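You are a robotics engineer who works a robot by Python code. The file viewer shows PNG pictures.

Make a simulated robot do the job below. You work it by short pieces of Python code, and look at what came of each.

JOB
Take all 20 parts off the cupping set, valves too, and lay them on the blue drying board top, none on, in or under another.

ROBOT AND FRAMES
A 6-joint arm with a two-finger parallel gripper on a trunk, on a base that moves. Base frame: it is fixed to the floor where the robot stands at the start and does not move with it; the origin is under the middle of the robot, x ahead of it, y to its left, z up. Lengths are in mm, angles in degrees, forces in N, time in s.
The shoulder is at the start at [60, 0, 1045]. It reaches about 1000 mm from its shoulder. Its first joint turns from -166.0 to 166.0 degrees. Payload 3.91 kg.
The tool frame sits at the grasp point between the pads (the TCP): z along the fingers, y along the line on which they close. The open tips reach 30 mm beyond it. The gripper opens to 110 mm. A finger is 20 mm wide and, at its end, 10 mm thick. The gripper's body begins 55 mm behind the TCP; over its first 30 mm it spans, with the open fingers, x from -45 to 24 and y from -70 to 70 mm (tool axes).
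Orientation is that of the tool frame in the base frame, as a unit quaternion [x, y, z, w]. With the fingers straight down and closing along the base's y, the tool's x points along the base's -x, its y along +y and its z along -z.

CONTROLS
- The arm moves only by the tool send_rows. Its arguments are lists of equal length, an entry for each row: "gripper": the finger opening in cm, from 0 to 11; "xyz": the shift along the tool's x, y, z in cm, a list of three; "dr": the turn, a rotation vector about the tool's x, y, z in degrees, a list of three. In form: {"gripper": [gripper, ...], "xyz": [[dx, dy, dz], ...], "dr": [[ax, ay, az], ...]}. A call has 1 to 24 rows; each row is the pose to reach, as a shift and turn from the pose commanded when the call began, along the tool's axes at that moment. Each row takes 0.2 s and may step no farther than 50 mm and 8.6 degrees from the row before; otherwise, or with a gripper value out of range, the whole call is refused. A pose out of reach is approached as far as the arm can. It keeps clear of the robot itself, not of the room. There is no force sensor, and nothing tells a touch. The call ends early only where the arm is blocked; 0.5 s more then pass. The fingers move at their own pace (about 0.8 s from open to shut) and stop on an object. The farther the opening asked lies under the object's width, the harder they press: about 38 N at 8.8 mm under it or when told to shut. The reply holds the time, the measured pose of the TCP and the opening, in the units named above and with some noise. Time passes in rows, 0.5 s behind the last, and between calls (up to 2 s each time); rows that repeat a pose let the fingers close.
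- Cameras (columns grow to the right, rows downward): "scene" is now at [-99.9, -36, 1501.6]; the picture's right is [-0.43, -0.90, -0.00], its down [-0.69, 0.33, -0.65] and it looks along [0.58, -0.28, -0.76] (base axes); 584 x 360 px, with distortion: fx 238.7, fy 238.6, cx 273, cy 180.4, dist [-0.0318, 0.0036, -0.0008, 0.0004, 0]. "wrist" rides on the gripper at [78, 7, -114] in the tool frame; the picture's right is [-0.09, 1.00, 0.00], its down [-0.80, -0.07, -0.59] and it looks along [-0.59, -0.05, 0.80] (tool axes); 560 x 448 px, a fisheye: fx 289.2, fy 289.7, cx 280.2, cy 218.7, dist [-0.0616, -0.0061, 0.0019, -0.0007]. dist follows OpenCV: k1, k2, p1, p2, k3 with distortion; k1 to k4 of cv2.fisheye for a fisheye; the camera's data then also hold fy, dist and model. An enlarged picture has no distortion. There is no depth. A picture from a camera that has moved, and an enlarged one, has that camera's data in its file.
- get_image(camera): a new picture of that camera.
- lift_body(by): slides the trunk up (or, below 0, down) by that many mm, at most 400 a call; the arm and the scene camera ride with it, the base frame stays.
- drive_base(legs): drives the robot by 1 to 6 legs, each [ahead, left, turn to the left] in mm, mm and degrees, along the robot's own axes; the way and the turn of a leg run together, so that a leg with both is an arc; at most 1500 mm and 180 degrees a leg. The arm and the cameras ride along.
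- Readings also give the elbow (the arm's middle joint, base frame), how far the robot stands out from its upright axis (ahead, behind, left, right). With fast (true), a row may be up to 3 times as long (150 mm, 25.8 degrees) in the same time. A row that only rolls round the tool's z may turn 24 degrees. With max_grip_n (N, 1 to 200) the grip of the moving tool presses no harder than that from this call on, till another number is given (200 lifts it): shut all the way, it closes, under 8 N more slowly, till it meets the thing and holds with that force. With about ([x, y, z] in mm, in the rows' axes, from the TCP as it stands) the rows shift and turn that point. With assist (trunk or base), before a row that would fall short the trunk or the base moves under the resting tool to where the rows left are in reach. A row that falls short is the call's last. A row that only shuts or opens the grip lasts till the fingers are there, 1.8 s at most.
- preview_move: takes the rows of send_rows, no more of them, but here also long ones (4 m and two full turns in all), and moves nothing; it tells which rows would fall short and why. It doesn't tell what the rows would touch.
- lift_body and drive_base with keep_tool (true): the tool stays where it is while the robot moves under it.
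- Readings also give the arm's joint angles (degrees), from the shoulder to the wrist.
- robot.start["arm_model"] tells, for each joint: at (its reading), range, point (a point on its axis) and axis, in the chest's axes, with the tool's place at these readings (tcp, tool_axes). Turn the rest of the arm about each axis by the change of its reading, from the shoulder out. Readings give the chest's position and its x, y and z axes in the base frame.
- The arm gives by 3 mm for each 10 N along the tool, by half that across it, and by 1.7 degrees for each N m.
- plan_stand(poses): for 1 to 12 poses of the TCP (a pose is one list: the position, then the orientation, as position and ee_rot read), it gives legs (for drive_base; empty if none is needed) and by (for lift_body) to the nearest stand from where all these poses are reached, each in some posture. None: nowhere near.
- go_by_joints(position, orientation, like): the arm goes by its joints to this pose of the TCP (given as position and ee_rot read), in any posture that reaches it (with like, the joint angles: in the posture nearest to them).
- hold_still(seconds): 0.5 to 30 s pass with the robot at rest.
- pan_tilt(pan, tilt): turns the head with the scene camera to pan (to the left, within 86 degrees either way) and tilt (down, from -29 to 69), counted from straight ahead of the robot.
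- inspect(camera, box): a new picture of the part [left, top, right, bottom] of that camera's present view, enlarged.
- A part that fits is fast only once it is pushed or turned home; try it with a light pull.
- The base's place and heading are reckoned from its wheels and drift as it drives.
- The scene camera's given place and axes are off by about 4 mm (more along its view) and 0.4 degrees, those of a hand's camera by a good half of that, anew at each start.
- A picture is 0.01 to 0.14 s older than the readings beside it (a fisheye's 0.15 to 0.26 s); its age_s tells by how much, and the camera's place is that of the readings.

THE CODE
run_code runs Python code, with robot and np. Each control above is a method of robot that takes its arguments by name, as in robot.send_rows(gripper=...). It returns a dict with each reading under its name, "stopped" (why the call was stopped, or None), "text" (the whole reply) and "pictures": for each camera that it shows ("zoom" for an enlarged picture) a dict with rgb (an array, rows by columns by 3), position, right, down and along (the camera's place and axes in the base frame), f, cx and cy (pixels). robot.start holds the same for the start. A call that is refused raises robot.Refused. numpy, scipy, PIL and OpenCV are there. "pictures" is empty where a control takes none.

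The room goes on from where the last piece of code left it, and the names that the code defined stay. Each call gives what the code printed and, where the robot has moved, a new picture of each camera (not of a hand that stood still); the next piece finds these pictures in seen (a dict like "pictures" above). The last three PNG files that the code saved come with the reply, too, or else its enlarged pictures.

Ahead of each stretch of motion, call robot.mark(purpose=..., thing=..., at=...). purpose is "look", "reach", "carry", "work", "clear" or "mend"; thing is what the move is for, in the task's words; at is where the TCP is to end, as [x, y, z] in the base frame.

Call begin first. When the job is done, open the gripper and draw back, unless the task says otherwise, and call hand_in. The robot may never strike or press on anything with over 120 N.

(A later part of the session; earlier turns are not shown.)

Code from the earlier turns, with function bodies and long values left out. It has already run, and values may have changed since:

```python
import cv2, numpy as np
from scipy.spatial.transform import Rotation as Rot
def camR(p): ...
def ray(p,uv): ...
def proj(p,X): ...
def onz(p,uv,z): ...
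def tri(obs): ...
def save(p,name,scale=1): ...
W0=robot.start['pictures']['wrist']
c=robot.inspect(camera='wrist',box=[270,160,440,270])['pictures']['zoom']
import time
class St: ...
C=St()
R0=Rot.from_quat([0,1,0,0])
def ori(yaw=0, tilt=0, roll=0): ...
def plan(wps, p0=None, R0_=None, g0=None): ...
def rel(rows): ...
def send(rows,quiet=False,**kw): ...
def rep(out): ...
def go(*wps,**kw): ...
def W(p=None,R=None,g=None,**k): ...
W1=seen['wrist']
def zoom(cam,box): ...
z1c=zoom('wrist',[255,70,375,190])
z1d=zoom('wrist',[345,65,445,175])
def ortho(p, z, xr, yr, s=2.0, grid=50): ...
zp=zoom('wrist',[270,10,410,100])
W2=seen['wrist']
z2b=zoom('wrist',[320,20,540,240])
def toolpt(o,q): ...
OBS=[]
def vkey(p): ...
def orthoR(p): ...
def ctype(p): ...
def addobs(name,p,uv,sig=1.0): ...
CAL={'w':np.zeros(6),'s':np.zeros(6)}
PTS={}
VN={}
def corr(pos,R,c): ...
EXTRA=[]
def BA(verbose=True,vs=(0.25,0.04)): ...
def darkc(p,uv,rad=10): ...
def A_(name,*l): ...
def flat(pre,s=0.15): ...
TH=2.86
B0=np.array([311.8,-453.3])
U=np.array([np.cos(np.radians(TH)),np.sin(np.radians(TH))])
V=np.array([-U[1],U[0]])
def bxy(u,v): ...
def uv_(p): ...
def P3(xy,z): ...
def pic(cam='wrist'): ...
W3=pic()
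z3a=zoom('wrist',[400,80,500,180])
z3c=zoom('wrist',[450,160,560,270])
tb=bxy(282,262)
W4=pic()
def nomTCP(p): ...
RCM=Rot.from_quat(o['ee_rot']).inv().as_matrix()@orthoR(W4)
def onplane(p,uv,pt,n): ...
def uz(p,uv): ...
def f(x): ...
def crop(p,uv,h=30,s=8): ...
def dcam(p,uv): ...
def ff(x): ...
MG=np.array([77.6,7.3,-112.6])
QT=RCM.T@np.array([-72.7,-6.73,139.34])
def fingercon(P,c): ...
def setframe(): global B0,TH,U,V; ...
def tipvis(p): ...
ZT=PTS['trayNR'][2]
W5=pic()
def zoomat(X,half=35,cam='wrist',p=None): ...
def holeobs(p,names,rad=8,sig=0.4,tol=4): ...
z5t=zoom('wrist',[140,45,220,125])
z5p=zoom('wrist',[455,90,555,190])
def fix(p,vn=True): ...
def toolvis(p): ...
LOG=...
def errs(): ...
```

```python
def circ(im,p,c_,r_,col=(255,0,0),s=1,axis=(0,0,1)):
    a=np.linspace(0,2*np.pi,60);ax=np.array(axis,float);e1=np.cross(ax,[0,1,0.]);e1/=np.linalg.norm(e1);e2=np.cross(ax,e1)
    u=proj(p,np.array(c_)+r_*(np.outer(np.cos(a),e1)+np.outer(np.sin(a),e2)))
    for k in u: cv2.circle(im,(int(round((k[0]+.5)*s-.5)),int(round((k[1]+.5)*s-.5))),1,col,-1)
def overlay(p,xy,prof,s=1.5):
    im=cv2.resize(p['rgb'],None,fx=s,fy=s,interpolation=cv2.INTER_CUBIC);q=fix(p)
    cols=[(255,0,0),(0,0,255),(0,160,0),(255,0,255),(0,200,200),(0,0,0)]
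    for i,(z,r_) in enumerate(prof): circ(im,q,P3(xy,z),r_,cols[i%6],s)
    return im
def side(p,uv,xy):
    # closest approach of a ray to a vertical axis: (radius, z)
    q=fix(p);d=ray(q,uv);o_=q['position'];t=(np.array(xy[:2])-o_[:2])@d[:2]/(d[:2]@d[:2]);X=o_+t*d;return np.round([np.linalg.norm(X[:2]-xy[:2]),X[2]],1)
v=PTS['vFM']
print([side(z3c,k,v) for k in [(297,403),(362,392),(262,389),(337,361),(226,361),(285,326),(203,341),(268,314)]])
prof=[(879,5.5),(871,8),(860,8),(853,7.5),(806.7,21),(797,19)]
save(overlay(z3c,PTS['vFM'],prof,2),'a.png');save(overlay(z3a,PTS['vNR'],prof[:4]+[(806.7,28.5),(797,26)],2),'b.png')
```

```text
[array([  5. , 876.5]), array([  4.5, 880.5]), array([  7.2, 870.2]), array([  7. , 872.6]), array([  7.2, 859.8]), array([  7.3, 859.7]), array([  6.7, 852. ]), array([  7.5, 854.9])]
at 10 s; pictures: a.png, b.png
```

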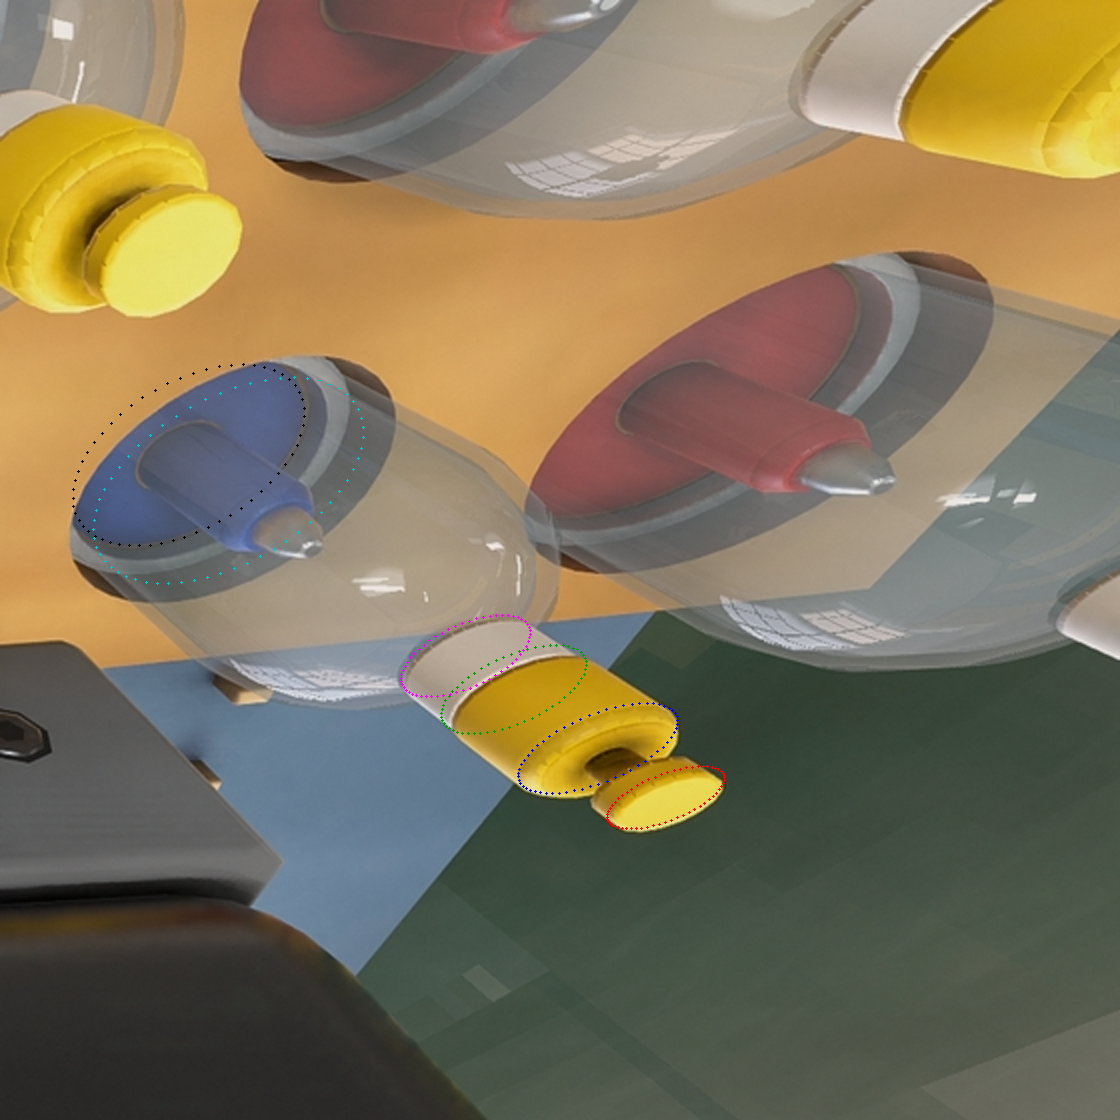

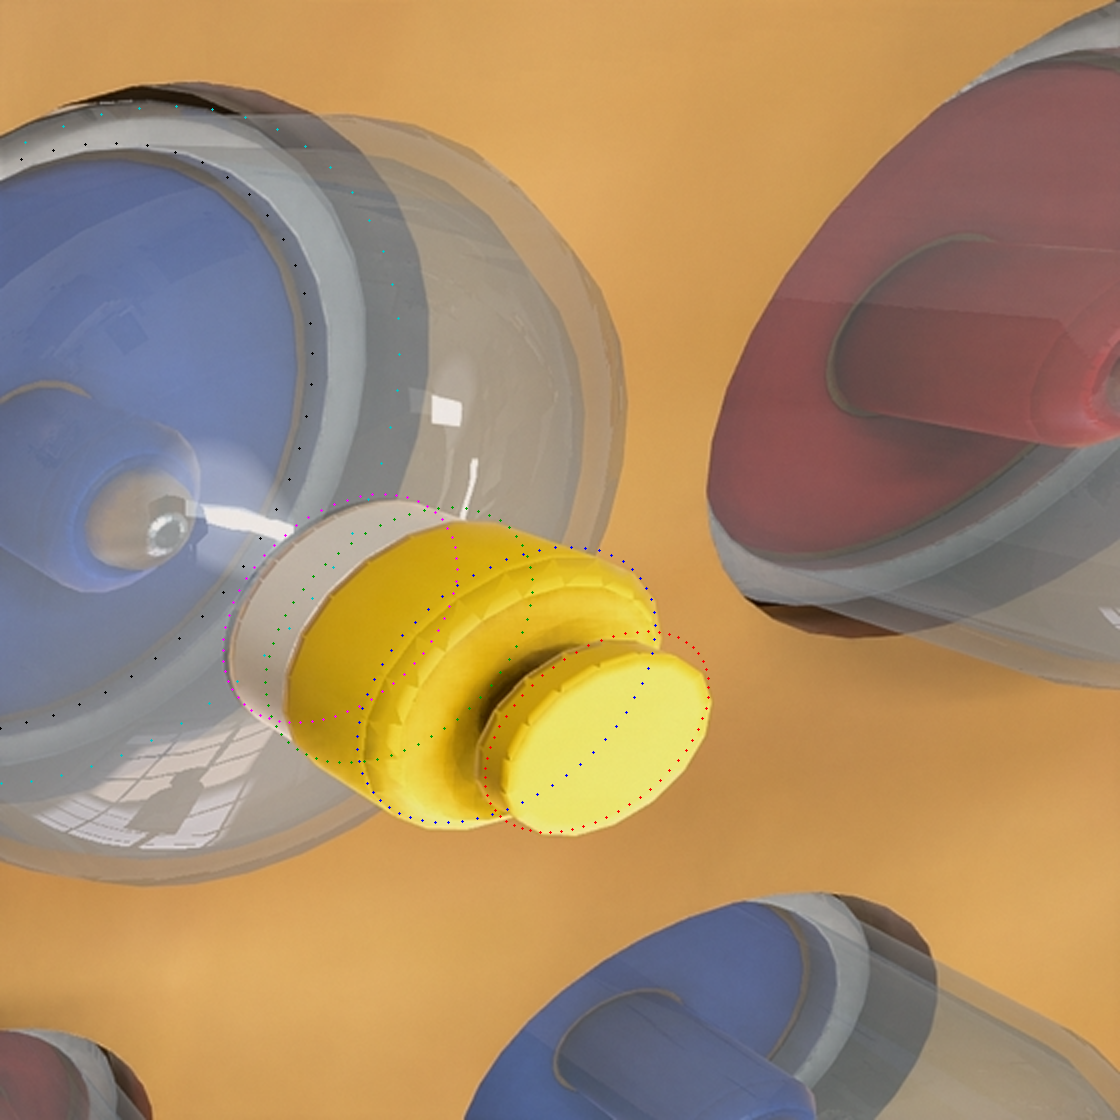

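```python
def flow(pts,R=None,g=None,blend=30,vmax=44,acc=22,vend=8,v0=10,rspan=(0.15,0.9),gspan=(0.3,0.8),slow=None):
    """rounded path from the commanded pose through pts; speeds in mm per row"""
    P=[C.p.copy()]+[np.array(p,float) for p in pts];D=[P[0]]
    bl=blend if np.ndim(blend) else [blend]*len(P)
    for i in range(1,len(P)-1):
        a,b_,c_=P[i-1],P[i],P[i+1];la,lc=np.linalg.norm(a-b_),np.linalg.norm(c_-b_)
        ra=min(bl[i-1],la*(1 if i==1 else .5));rc=min(max(bl[i-1],25),lc*(1 if i==len(P)-2 else .5))
        if i==len(P)-2 and i>1: rc=min(bl[i-1],lc);ra=min(max(bl[i-1],25),la*.5)
        s_,e_=b_+(a-b_)/la*ra,b_+(c_-b_)/lc*rc
        for t in np.linspace(0,1,20): D.append((1-t)**2*s_+2*t*(1-t)*b_+t*t*e_)
    D.append(P[-1]);D=np.array(D);s=np.r_[0,np.cumsum(np.linalg.norm(np.diff(D,axis=0),axis=1))];L=s[-1]
    R1=C.R if R is None else R;rv=(C.R.inv()*R1).as_rotvec();ang=np.degrees(np.linalg.norm(rv))
    ss=np.linspace(0,L,800);v=np.minimum(vmax,np.minimum(np.sqrt(v0**2+2*acc*ss),np.sqrt(vend**2+2*acc*(L-ss))))
    if ang>0.01:
        m=(ss>=rspan[0]*L-vmax)&(ss<=rspan[1]*L+vmax);v[m]=np.minimum(v[m],8.2/ang*(rspan[1]-rspan[0])*L)
    if slow:
        for a,b_,vv in slow:
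            a=a if a>=0 else L+a;b_=b_ if b_>0 else L+b_
            dist=np.maximum(0,np.maximum(a-ss,ss-b_));v=np.minimum(v,np.sqrt(vv**2+2*acc*dist))
    T=np.r_[0,np.cumsum(np.diff(ss)/((v[1:]+v[:-1])/2))];n=max(1,int(np.ceil(T[-1])))
    rows=[]
    for k in range(1,n+1):
        sk=np.interp(k/n*T[-1],T,ss);p=np.array([np.interp(sk,s,D[:,j]) for j in range(3)])
        fr=np.clip((sk/L-rspan[0])/(rspan[1]-rspan[0]),0,1)
        gg=C.g if g is None or sk/L<gspan[0] else g
        rows.append((p,C.R*Rot.from_rotvec(rv*fr),gg))
    return rows
def grip(g,**kw): return send([(C.p.copy(),C.R,g)],**kw)
def look(keep=True):
    p=pic()
    if keep: LOG.append((p,C.p.copy(),C.R))
    return p
v=PTS['vFR']
robot.mark(purpose='clear',thing='oil bottle',at=[tb[0],tb[1],890])
grip(4.4,quiet=True)
rows=flow([P3(tb,925),P3(v,925)],g=3.0,blend=38,gspan=(0.5,1))
k=[i for i,r_ in enumerate(rows) if r_[0][2]>890][0]
print([r_[0] for r_ in rows],k)
robot.mark(purpose='reach',thing='valve',at=[v[0],v[1],893])
o=send(rows)
W6=look();z6=zoomat(v,45,p=W6);print(proj(fix(z6),v))
```

```text
[array([ 580.38, -177.56,  854.85]), array([ 580.05, -177.32,  894.41]), array([ 558.5 , -161.88,  924.05]), array([ 523.51, -136.8 ,  925.  ]), array([ 492.34, -114.46,  925.  ]), array([ 477.39, -103.75,  925.  ])] 1
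t 12.5 pos [476.5, -102.9, 926.2] err [-0.89  0.85  1.2 ] rot err [-0.11  0.11  0.  ] gap 29.8 j [5.1, 35.4, 0.0, 100.5, -0.2, 44.1, -5.0]
[285.5  296.16]
at 12 s; pictures: scene, wrist, 063_zoom.png
```

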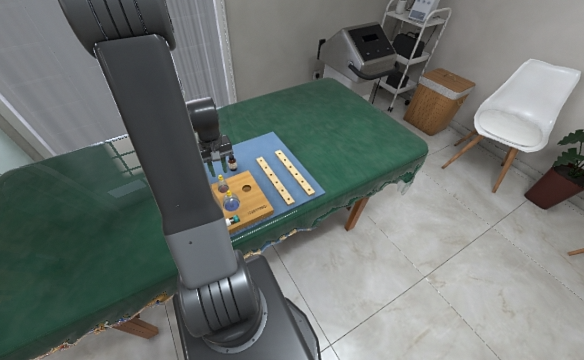

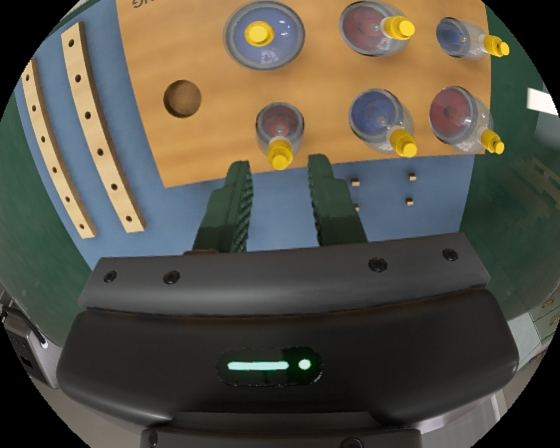

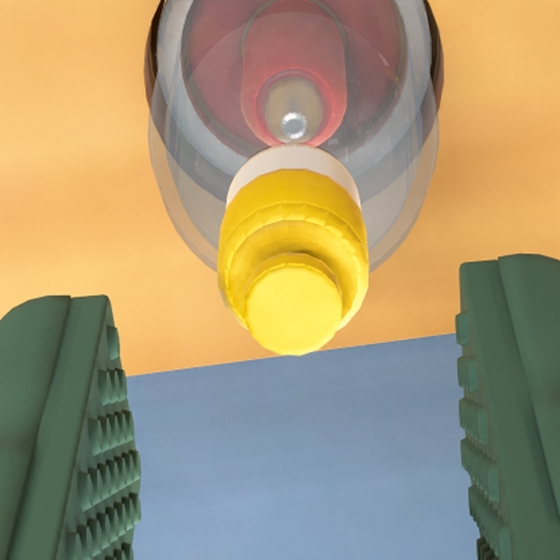

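```python
holeobs(W6,['hL0','hL1','hL2','hL3','hL4','hL5','hR2','hR3','hR4','hR5'],rad=5)
A_('vFR',(z6,(293,309),2));A_('mFR',(z6,(294,124),2))
zA=zoom('wrist',[215,0,315,100]);zB=zoom('wrist',[340,0,440,100]);zC=zoom('wrist',[340,85,520,185]);
zD=zoom('wrist',[430,5,520,95]);zE=zoom('wrist',[135,70,255,195])
save(np.hstack([zA['rgb'],zB['rgb']]),'a.png');save(np.hstack([zD['rgb'],cv2.copyMakeBorder(zE['rgb'],0,560-zE['rgb'].shape[0],0,0,0)]),'b.png');save(zC,'c.png')
print(zC['rgb'].shape,zE['rgb'].shape)
```

```text
hL0 [71.7  42.63] [-0.84  0.02]
hL1 [78.38 77.89] [-0.88  0.11]
hL2 [ 88.11 114.62] [-0.75  0.38]
hL3 [100.41 151.17] [-0.71  0.35]
hL4 [114.28 186.03] [-0.66  0.35]
hL5 [128.8  217.83] [-0.37  0.49]
hR2 [ 43.41 138.42] [-0.76  0.5 ]
hR3 [ 54.78 169.09] [-0.56  0.39]
hR4 [ 67.69 198.42] [-0.47  0.32]
hR5 [ 81.53 225.61] [-0.38  0.25]
(560, 560, 3) (560, 560, 3)
at 12 s; pictures: a.png, b.png, c.png
```

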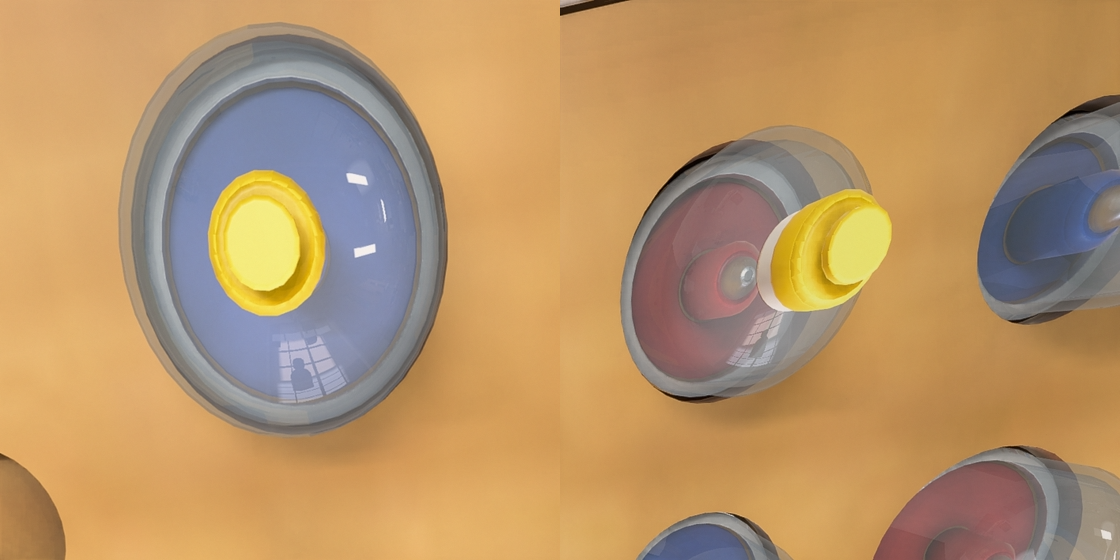

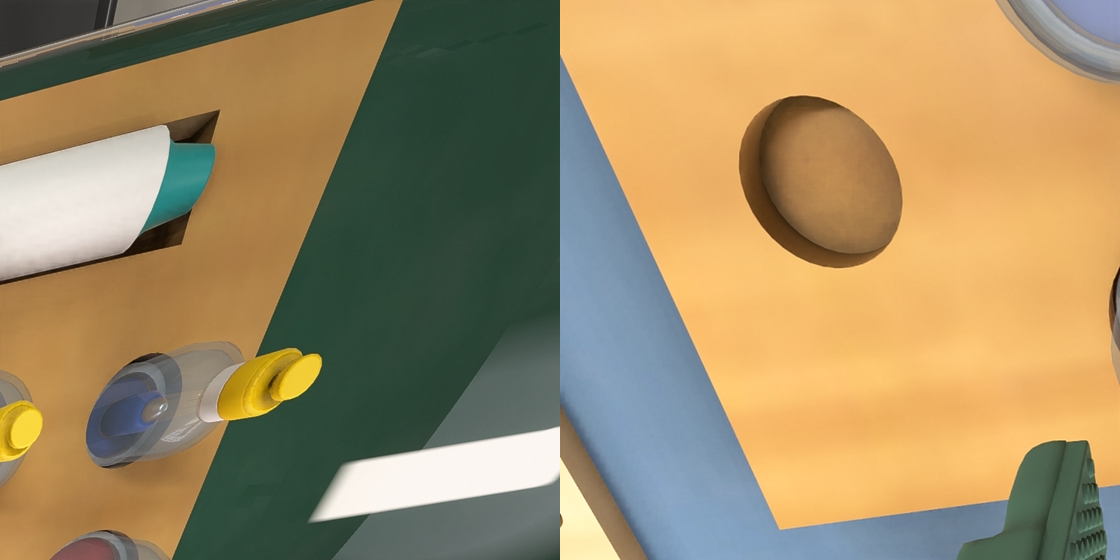

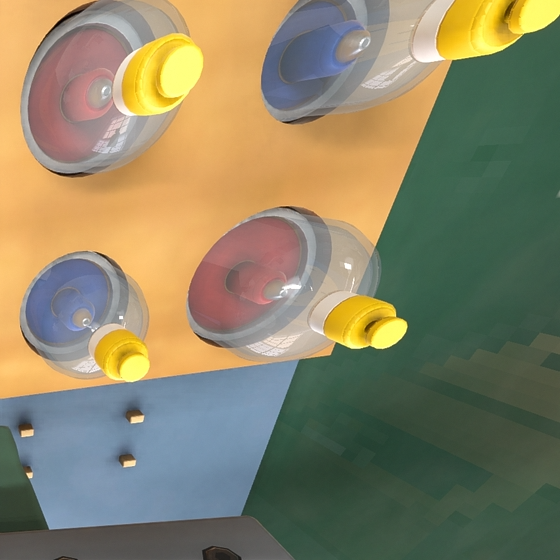

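```python
A_('vNR',(zA,(263,244),2));A_('vNM',(zB,(301,245),2));A_('vNL',(zD,(298,378),1.5));A_('vFM',(zC,(134,368),1));A_('vFL',(zC,(390,333),1))
A_('mNM',(zB,(187,274),2));A_('mNL',(zD,(161,406),1.5));A_('mFM',(zC,(86,322),1));A_('trayFR',(zE,(219,528),1.5))
A_('mNL',(z1d,(277,213),1.5));A_('mNM',(z1c,(402,154),1.5))
A_('pegNL',(zC,(136,415)));A_('pegFL',(zC,(128,460)));A_('pegNR',(zC,(27,429)))
A_('slotNL',(zD,(219,110),1.5),(zp,(443,244),1.5),(z2b,(396,193)));A_('slotFL',(zD,(182,244),1.5),(zp,(433,332),1.5),(z2b,(366,261)))
A_('slotNR',(zp,(25,319),1.5),(z2b,(115,252)));A_('slotFR',(zp,(35,399),1.5),(z2b,(113,309)))
def flat(pre,s=0.15):
    def g(P,c):
        z=np.array([v[2] for n,v in sorted(P.items()) if n.startswith(pre)]);return (z-z.mean())/s
    return g
EXTRA[:]=[flat('h'),flat(('tray','slot')),flat('v',0.2),flat('m',0.2),flat('peg',0.2),fingercon]
BA(['v','m','slot','tray'],vs=(0.8,0.1));setframe();errs()
for n in sorted(PTS):
    if n[0] in 'vmhsp': print(n,uv_(PTS[n]),end='; ')
```

```text
wrist [-0.01  2.12  5.42  0.07 -0.09  0.21] +- [0.38 0.51 0.47 0.1  0.09 0.12]
scene [-2.26 -2.08  1.07 -0.18 -0.15 -0.15] rms 0.4017457883933664
mFL [469.32  62.69 825.74] +- [0.97 1.12 0.91]
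mFM [473.28 -21.05 825.81] +- [0.76 0.69 0.9 ]
mFR [ 478.02 -103.47  825.78] +- [0.67 0.54 0.9 ]
mNL [390.36  55.91 825.78] +- [0.87 0.95 0.92]
mNM [395.04 -25.37 825.77] +- [0.73 0.73 0.92]
mNR [ 399.37 -107.46  825.78] +- [0.66 0.66 0.92]
slotFL [340.86  54.16 807.39] +- [0.84 1.   0.89]
slotFR [ 349.75 -110.13  807.38] +- [0.75 0.74 0.89]
slotNL [312.47  52.15 807.39] +- [0.84 1.   0.89]
slotNR [ 321.52 -111.76  807.37] +- [0.73 0.75 0.89]
trayFR [ 525.07 -220.18  807.38] +- [0.71 0.56 0.88]
trayNL [297.34  98.11 807.37] +- [0.9  1.14 0.89]
trayNR [ 315.04 -231.48  807.38] +- [0.66 0.64 0.89]
vFL [468.52  60.59 879.5 ] +- [0.88 0.86 0.81]
vFM [473.47 -21.56 879.44] +- [0.76 0.66 0.8 ]
vFR [ 477.64 -103.46  879.44] +- [0.68 0.52 0.81]
vNL [390.69  55.86 879.47] +- [0.8  0.86 0.81]
vNM [395.31 -25.28 879.45] +- [0.68 0.66 0.81]
vNR [ 399.86 -107.67  879.56] +- [0.6  0.53 0.8 ]
TH 3.0837127151799413 B0 [ 316.86 -452.63] ztray 807.3777779661566 zstrip 789.3058067283655
[ 120.4 -444.6 1108.8] tip err [-0.42 -1.52 -0.06] rot [ 0.16  0.13 -0.03] vn [ 0.03  0.08 -0.14  0.01  0.02  0.05]
[ 390 -110 1090] tip err [-3.39 -1.8  -0.05] rot [-0.24  0.46  0.11] vn [-0.71 -0.33 -0.79  0.19 -0.08 -0.21]
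[ 439 -182  940] tip err [ 0.66  1.83 -2.68] rot [0.06 0.21 0.02] vn [ 0.77 -0.41  0.53  0.06  0.03  0.02]
[ 438.5 -182.5  853. ] tip err [ 0.24  0.61 -0.81] rot [ 0.11  0.04 -0.04] vn [-0.52 -0.01  0.12 -0.08 -0.03  0.06]
[ 580.38 -177.56  862.  ] tip err [ 0.16  1.22 -0.63] rot [ 0.03  0.09 -0.  ] vn [ 1.17  0.87  0.24 -0.02  0.02  0.02]
[ 580.38 -177.56  834.5 ] tip err [-0.24  1.93  2.22] rot [ 0.02  0.18 -0.05] vn [-0.12  0.78 -1.28  0.01 -0.03  0.09]
[ 477.39 -103.75  925.  ] tip err [-0.4   0.32  0.77] rot [-0.07 -0.02  0.03] vn [-0.51 -1.18  1.17 -0.08  0.03 -0.02]
hL0 [ 34.81 145.13]; hL1 [ 79.94 145.12]; hL2 [124.97 145.13]; hL3 [169.99 145.23]; hL4 [215.06 145.23]; hL5 [260.13 145.24]; hR0 [34.76 54.85]; hR1 [79.94 54.83]; hR2 [125.06  54.83]; hR3 [170.16  54.95]; hR4 [215.14  54.82]; hR5 [260.04  54.64]; mFL [179.96 506.36]; mFM [179.4  422.53]; mFR [179.7  339.99]; mNL [100.75 503.84]; mNM [101.05 422.44]; mNR [100.96 340.23]; pegFL [288.6  472.04]; pegFR [288.94 407.19]; pegNL [256.53 472.19]; pegNR [256.49 407.1 ]; slotFL [ 51.23 504.76]; slotFR [ 51.26 340.23]; slotNL [ 22.77 504.29]; slotNR [ 22.98 340.12]; vFL [179.05 504.32]; vFM [179.57 422.01]; vFR [179.33 340.01]; vNL [101.08 503.77]; vNM [101.32 422.51]; vNR [101.43 339.99];
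at 12 s; pictures: none, as the robot has not moved
```

```python
v=np.array([477.9,-103.8])
robot.mark(purpose='reach',thing='valve',at=[v[0],v[1],893])
o=send(flow([P3(v,893)],vend=5))
W7=look();z7=zoomat(P3(v,866),45,p=W7)
o=grip(0,max_grip_n=15)
robot.mark(purpose='work',thing='valve',at=[v[0],v[1],905])
o=go(W(P3(v,905),v=4))
W8=look();z8=zoomat(P3(v,866),45,p=W8);z8s=zoomat(P3(v,850),25,'scene')
```

```text
t 13.4 pos [478.0, -103.5, 892.3] err [ 0.1  0.3 -0.7] rot err [0.   0.23 0.  ] gap 29.8 j [5.2, 39.5, 0.0, 101.1, -0.1, 39.4, -5.1]
t 14.9 pos [477.3, -102.0, 893.2] err [-0.6  1.8  0.2] rot err [-0.11  0.23  0.  ] gap 14.8 j [5.0, 39.4, 0.0, 101.2, -0.2, 39.5, -4.9]
t 16.0 pos [478.4, -101.5, 905.6] err [0.5 2.3 0.6] rot err [-0.11  0.23  0.  ] gap 14.8 j [5.0, 38.0, 0.0, 100.9, -0.2, 41.1, -4.9]
at 16 s; pictures: scene, wrist, 072_zoom.png, 076_zoom.png, 078_zoom.png
```

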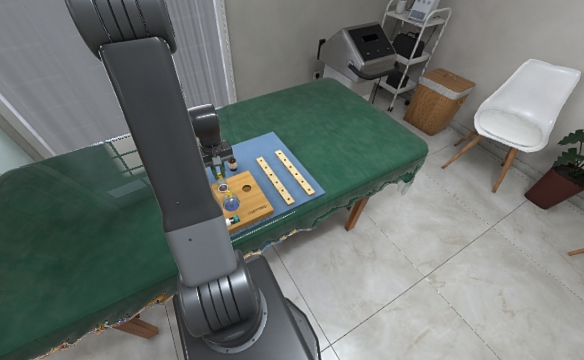

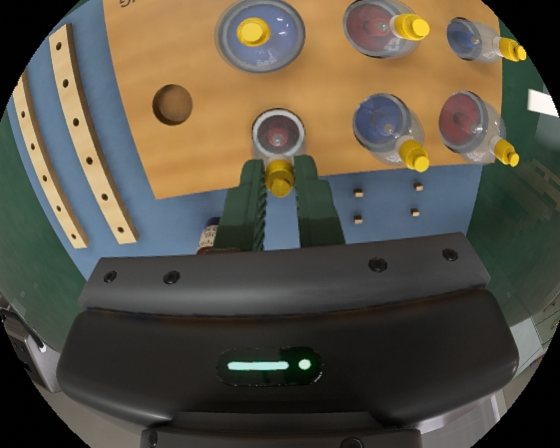

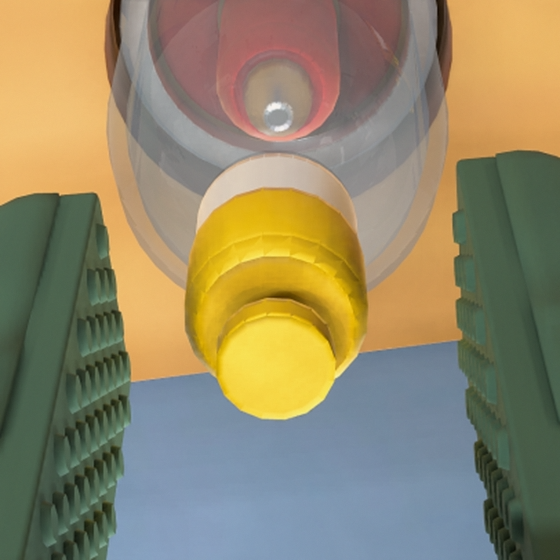

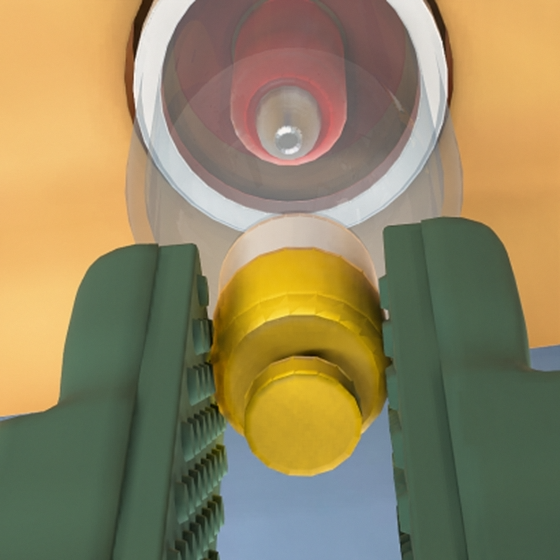

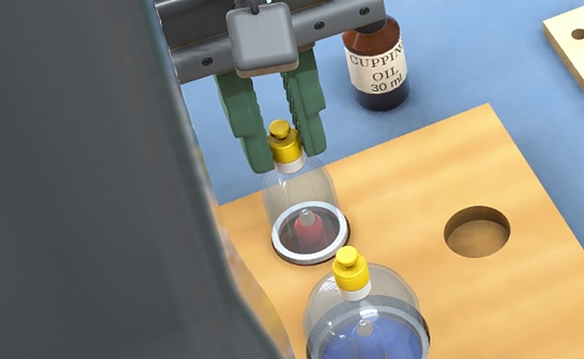

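```python
def toolray(p,uv):
    d=Rot.from_rotvec(np.radians(CAL['w'][3:])).apply(dcam(p,uv));return MG+RCM@CAL['w'][:3],RCM@d
def tproj(p,X):
    X=np.array(X,float).reshape(-1,3);o_=MG+RCM@CAL['w'][:3]
    cc=Rot.from_rotvec(np.radians(CAL['w'][3:])).inv().apply((X-o_)@RCM)
    return proj(p,p['position']+cc@camR(p).T)
def tcirc(im,p,c_,r_,col=(255,0,0),s=1):
    a=np.linspace(0,2*np.pi,60);u=tproj(p,np.array(c_)+r_*np.c_[np.cos(a),np.sin(a),0*a])
    for k in u: cv2.circle(im,(int(round((k[0]+.5)*s-.5)),int(round((k[1]+.5)*s-.5))),1,col,-1)
def tz(p,uv,z): o_,d=toolray(p,uv);return o_+d*(z-o_[2])/d[2]
def tx(p,uv,x): o_,d=toolray(p,uv);return o_+d*(x-o_[0])/d[0]
for z in (11.5,13.5,15.5):
    c_=tz(z8,(303,421),z);print(z,c_,'body bottom',tx(z8,(297,248),c_[0]+7.5),'neck bottom',tx(z8,(297,213),c_[0]+7.5),'width',tz(z8,(385,360),z+8)[1]-tz(z8,(214,375),z+8)[1])
zz=zoomat(P3(v,872),12,'scene');save(zz,'a.png',2)
zz2=zoom('wrist',[235,95,325,185])
save(zz2,'b.png',1.5)
```

```text
11.5 [ 1.75  0.52 11.5 ] body bottom [ 9.25  0.69 28.59] neck bottom [ 9.25  0.68 36.06] width 14.771889257350288
13.5 [ 0.58  0.41 13.5 ] body bottom [ 8.08  0.58 31.14] neck bottom [ 8.08  0.56 38.75] width 15.000903311439565
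15.5 [-0.59  0.31 15.5 ] body bottom [ 6.91  0.46 33.69] neck bottom [ 6.91  0.45 41.44] width 15.229917365528838
at 16 s; pictures: a.png, b.png
```

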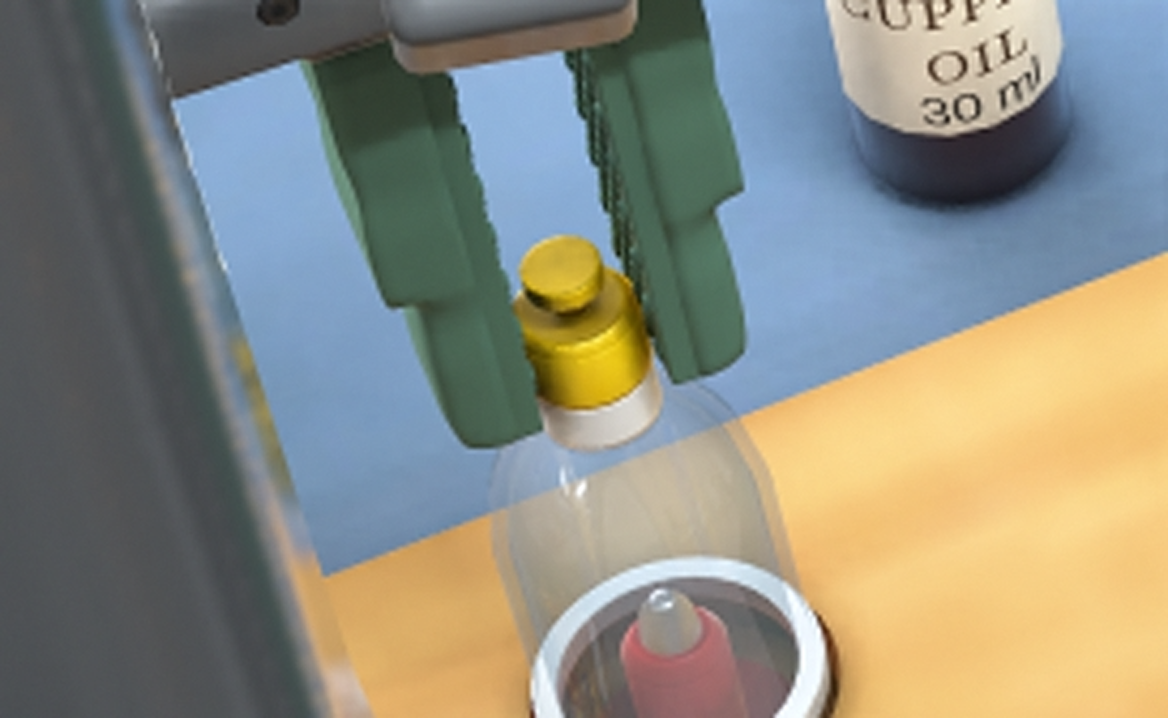

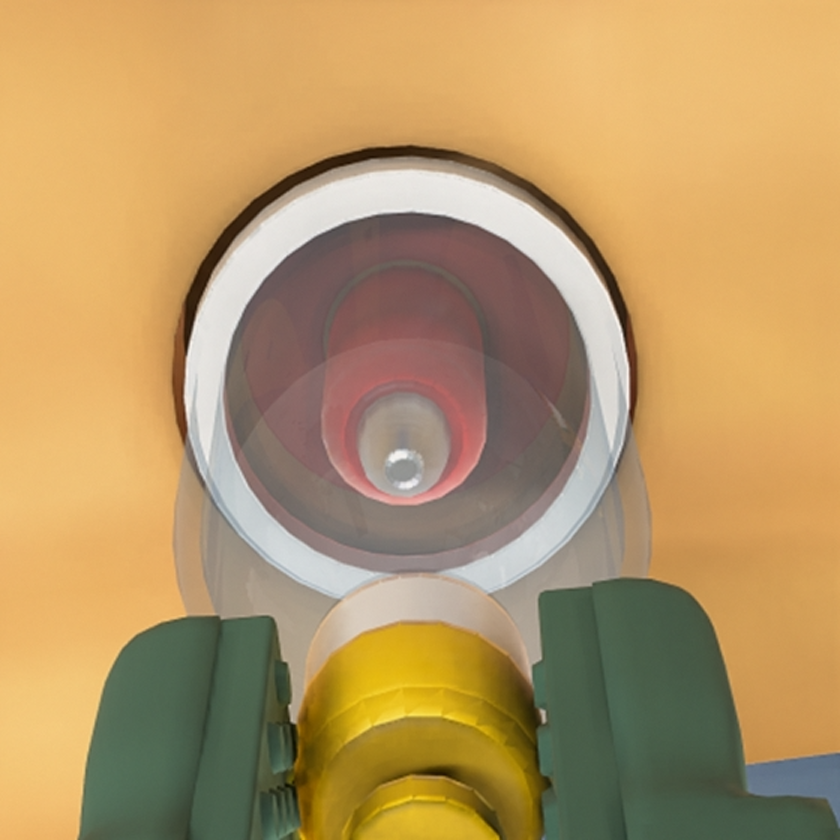

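```python
robot.mark(purpose='mend',thing='valve',at=[v[0],v[1]-0.6,897])
v2=v+[0,-0.6]
o=go(W(P3(v2,893),v=4))
o=grip(2.0)
o=go(W(P3(v2,897),v=4))
W9=look();z9=zoom('wrist',[235,115,325,205])
o=grip(0,max_grip_n=15)
robot.mark(purpose='work',thing='valve',at=[v[0],v[1],905])
o=go(W(P3(v2,904),v=3.5))
W10=look();z10=zoom('wrist',[235,115,325,205]);z10s=zoomat(P3(v,850),18,'scene')
```

```text
t 17.0 pos [478.8, -103.4, 893.9] err [0.9 1.  0.9] rot err [-0.11  0.23  0.  ] gap 14.8 j [5.1, 39.5, 0.0, 101.1, -0.2, 39.4, -4.9]
t 17.8 pos [477.9, -102.6, 892.1] err [ 0.   1.8 -0.9] rot err [-0.11  0.11  0.  ] gap 20.2 j [5.0, 39.6, 0.0, 101.1, -0.2, 39.4, -4.9]
t 18.5 pos [476.9, -103.6, 896.0] err [-1.   0.8 -1. ] rot err [-0.11  0.11  0.  ] gap 20.2 j [5.1, 39.1, 0.0, 101.0, -0.2, 39.9, -5.0]
t 19.5 pos [477.7, -103.8, 896.4] err [-0.2  0.6 -0.6] rot err [-0.11  0.23  0.  ] gap 15.0 j [5.1, 39.1, 0.0, 100.9, -0.2, 40.2, -5.0]
t 20.2 pos [478.4, -104.6, 902.9] err [ 0.5 -0.2 -1.1] rot err [-0.11  0.23  0.  ] gap 15.0 j [5.2, 38.4, 0.0, 100.7, -0.2, 41.2, -5.1]
at 20 s; pictures: scene, wrist, 087_zoom.png, 091_zoom.png, 093_zoom.png
```

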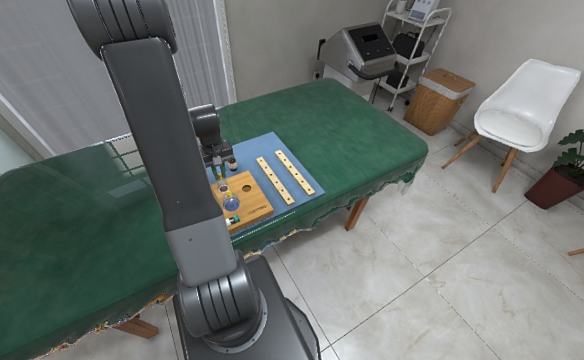

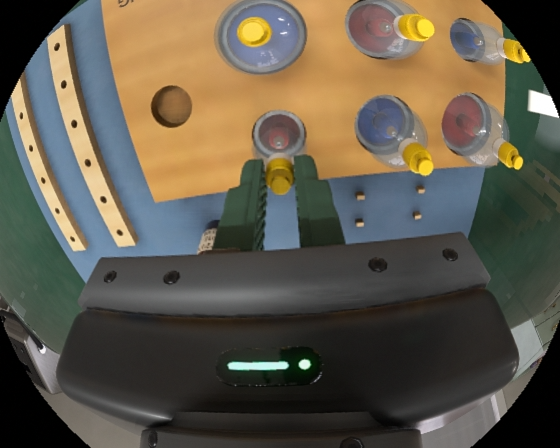

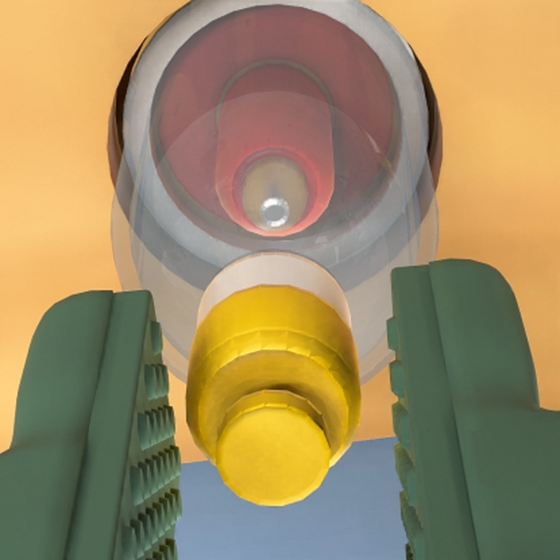

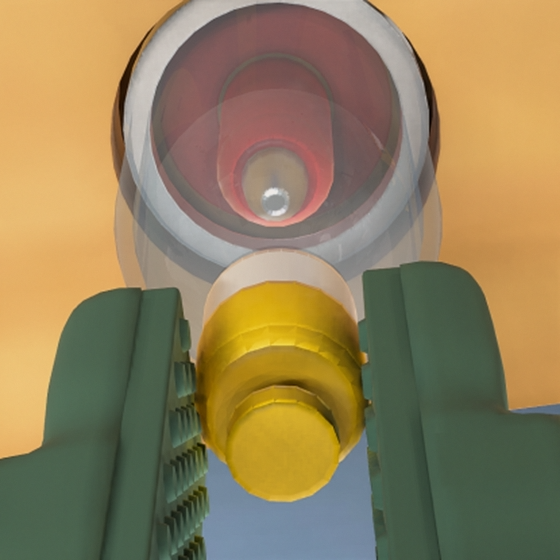

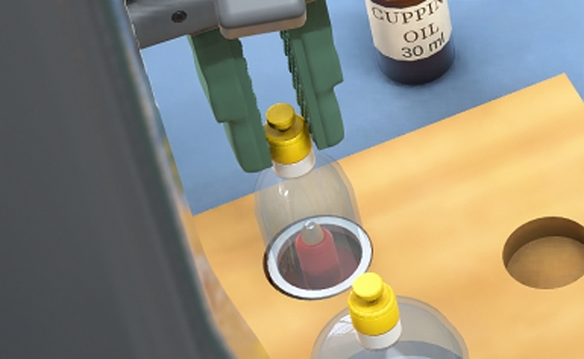

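```python
def trayh(p,mag,btn):
    q=fix(p);d1=ray(q,mag);o_=q['position'];m=o_+d1*(PTS['mFR'][2]-o_[2])/d1[2]
    return m,side(p,btn,m)
print('hover',trayh(z6,(294,124),(293,309)))
print('first',trayh(z7,(278,117),(276,366)))
print('lift12',trayh(z8,(288,138),(303,421)))
print('reseat',trayh(z9,(274,212),(274,454)))
print('lift7',trayh(z10,(275,202),(283,451)))
za=zoom('wrist',[235,95,325,185])
save(np.hstack([z7['rgb'],z9['rgb']]),'a.png')
print(z7['f'],z7['cx'],z7['cy'],z9['f'],z9['cx'],z9['cy'])
save(np.hstack([cv2.resize(p['rgb'][90:210,220:340],None,fx=4,fy=4,interpolation=cv2.INTER_CUBIC) for p in (W7,W9,W10)]),'b.png')
```

```text
hover (array([ 477.89, -103.41,  825.78]), array([  0. , 879.5]))
first (array([ 477.56, -104.36,  825.78]), array([  0., 879.]))
lift12 (array([ 478.01, -103.9 ,  825.78]), array([  1.8, 890. ]))
reseat (array([ 477.79, -104.56,  825.78]), array([  0.3, 880.2]))
lift7 (array([ 479.73, -104.4 ,  825.78]), array([  0.9, 883.9]))
1715.1 287.3 545.3 1675.5 281.0 639.1
at 20 s; pictures: a.png, b.png
```

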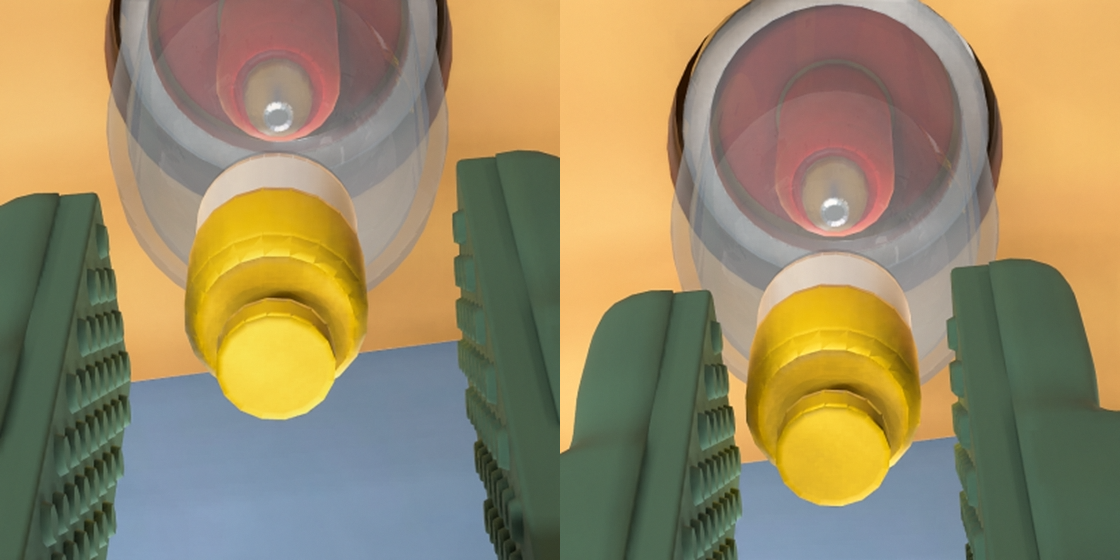

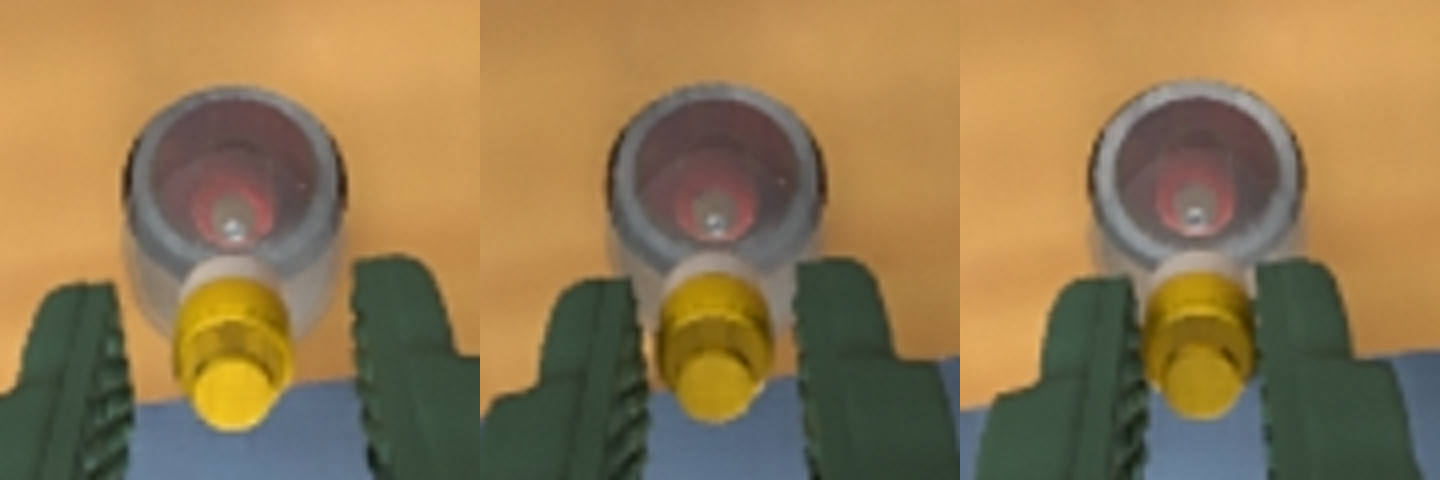

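```python
robot.mark(purpose='work',thing='valve',at=[v2[0],v2[1],904])
o=go(W(P3(v2,897),v=7),W(P3(v2,892),v=2.5))
W11=look();z11=zoom('wrist',[235,115,325,205])
o=go(W(P3(v2,904),v=3))
W12=look();z12=zoom('wrist',[235,115,325,205]);z12s=zoomat(P3(v,850),18,'scene')
```

```text
t 21.1 pos [477.7, -104.9, 896.4] err [-0.2 -0.5  4.4] rot err [-0.34  0.23  0.  ] gap 15.0 j [5.1, 39.3, 0.0, 101.0, -0.4, 39.8, -4.7]
t 22.2 pos [477.7, -104.5, 903.2] err [-0.2 -0.1 -0.8] rot err [-0.11  0.34  0.  ] gap 14.9 j [5.2, 38.3, 0.0, 100.8, -0.2, 41.2, -5.1]
at 22 s; pictures: scene, wrist, 098_zoom.png, 101_zoom.png, 103_zoom.png
```

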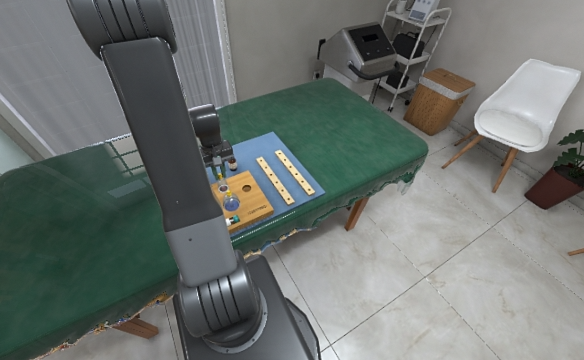

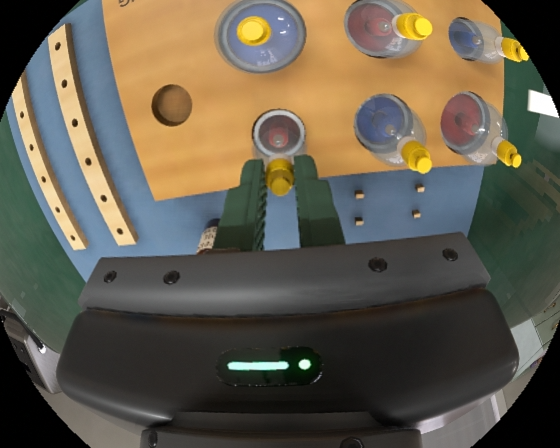

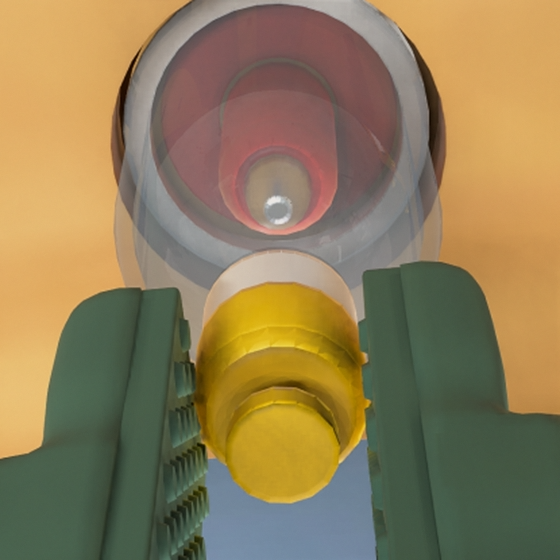

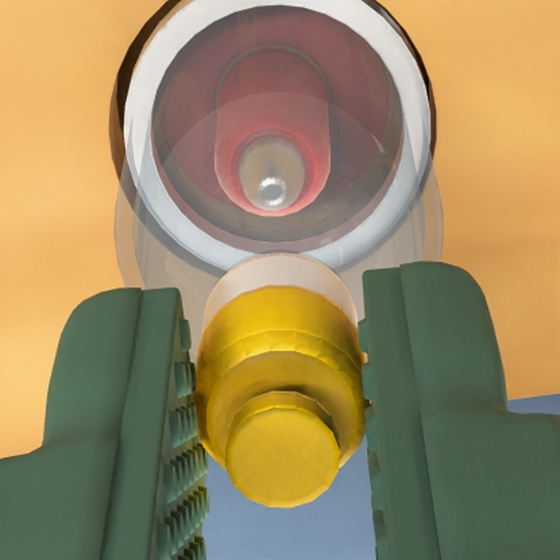

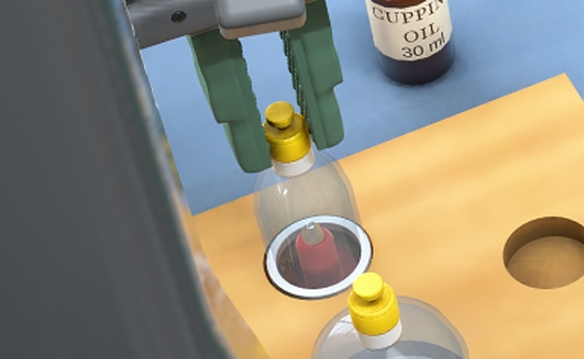

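```python
for i in range(3):
    o=robot.get_image(camera='wrist');print(o['taken'],o['text'],o['pictures']['wrist']['age_s'],o['pictures']['wrist']['position']);time.sleep(1)
print([p['age_s'] for p in (W7,W8,W9,W10,W11,W12,z10,z12)])
zk=zoom('wrist',[260,145,300,185]);zn=zoom('wrist',[395,130,450,185]);zm=zoom('wrist',[385,0,445,60])
```

```text
taken 0.209 [ 402.1  -98.  1017.6]
 taken 0.209 [ 402.1  -98.  1017.6]
 taken 0.209 [ 402.1  -98.  1017.6]
[0.192, 0.192, 0.192, 0.209, 0.209, 0.209, 0.209, 0.209]
at 22 s; pictures: 108_zoom.png, 109_zoom.png, 110_zoom.png
```

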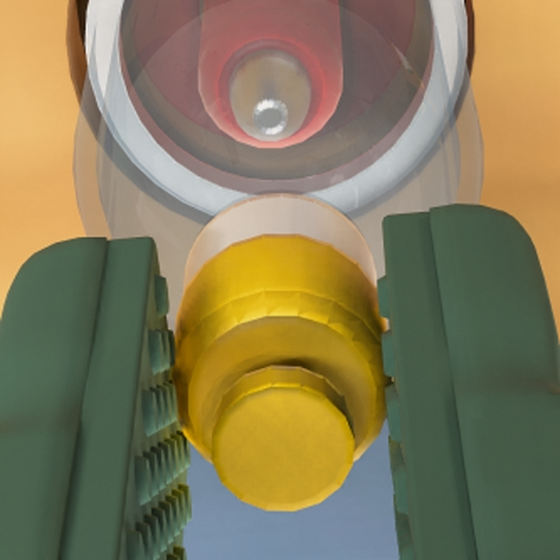

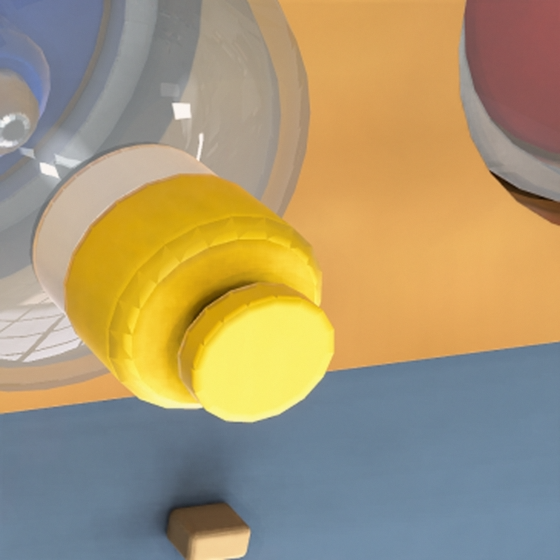

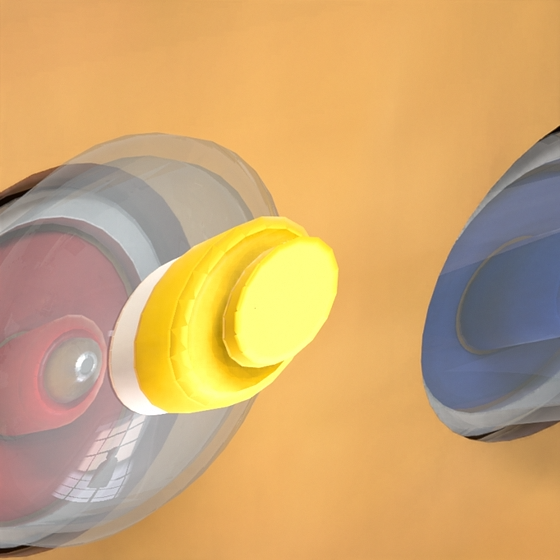

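```python
robot.mark(purpose='clear',thing='valve',at=[v2[0],v2[1],920])
go(W(P3(v2,896.5),v=4),quiet=True);grip(2.6,quiet=True)
vm=PTS['vFM'][:2]+[0.2,-0.8]
robot.mark(purpose='reach',thing='valve',at=[vm[0],vm[1],897])
rows=flow([P3(v2,922),P3(vm,922),P3(vm,897)],blend=8,vend=4);print([r_[0] for r_ in rows])
o=send(rows)
W13=look();z13=zoom('wrist',[235,100,325,190])
def magoff(p,uv_mag,uv_btn,zt=17.0): pass
```

```text
[array([ 477.9 , -104.4 ,  912.78]), array([476.5 , -77.14, 922.  ]), array([474.59, -40.23, 921.81]), array([473.67, -22.36, 908.22]), array([473.67, -22.36, 897.  ])]
t 25.3 pos [472.2, -20.9, 896.2] err [-1.47  1.46 -0.8 ] rot err [0.   0.34 0.  ] gap 25.8 j [-6.3, 37.8, 0.0, 103.9, 0.1, 38.5, 6.2]
at 25 s; pictures: scene, wrist, 115_zoom.png
```

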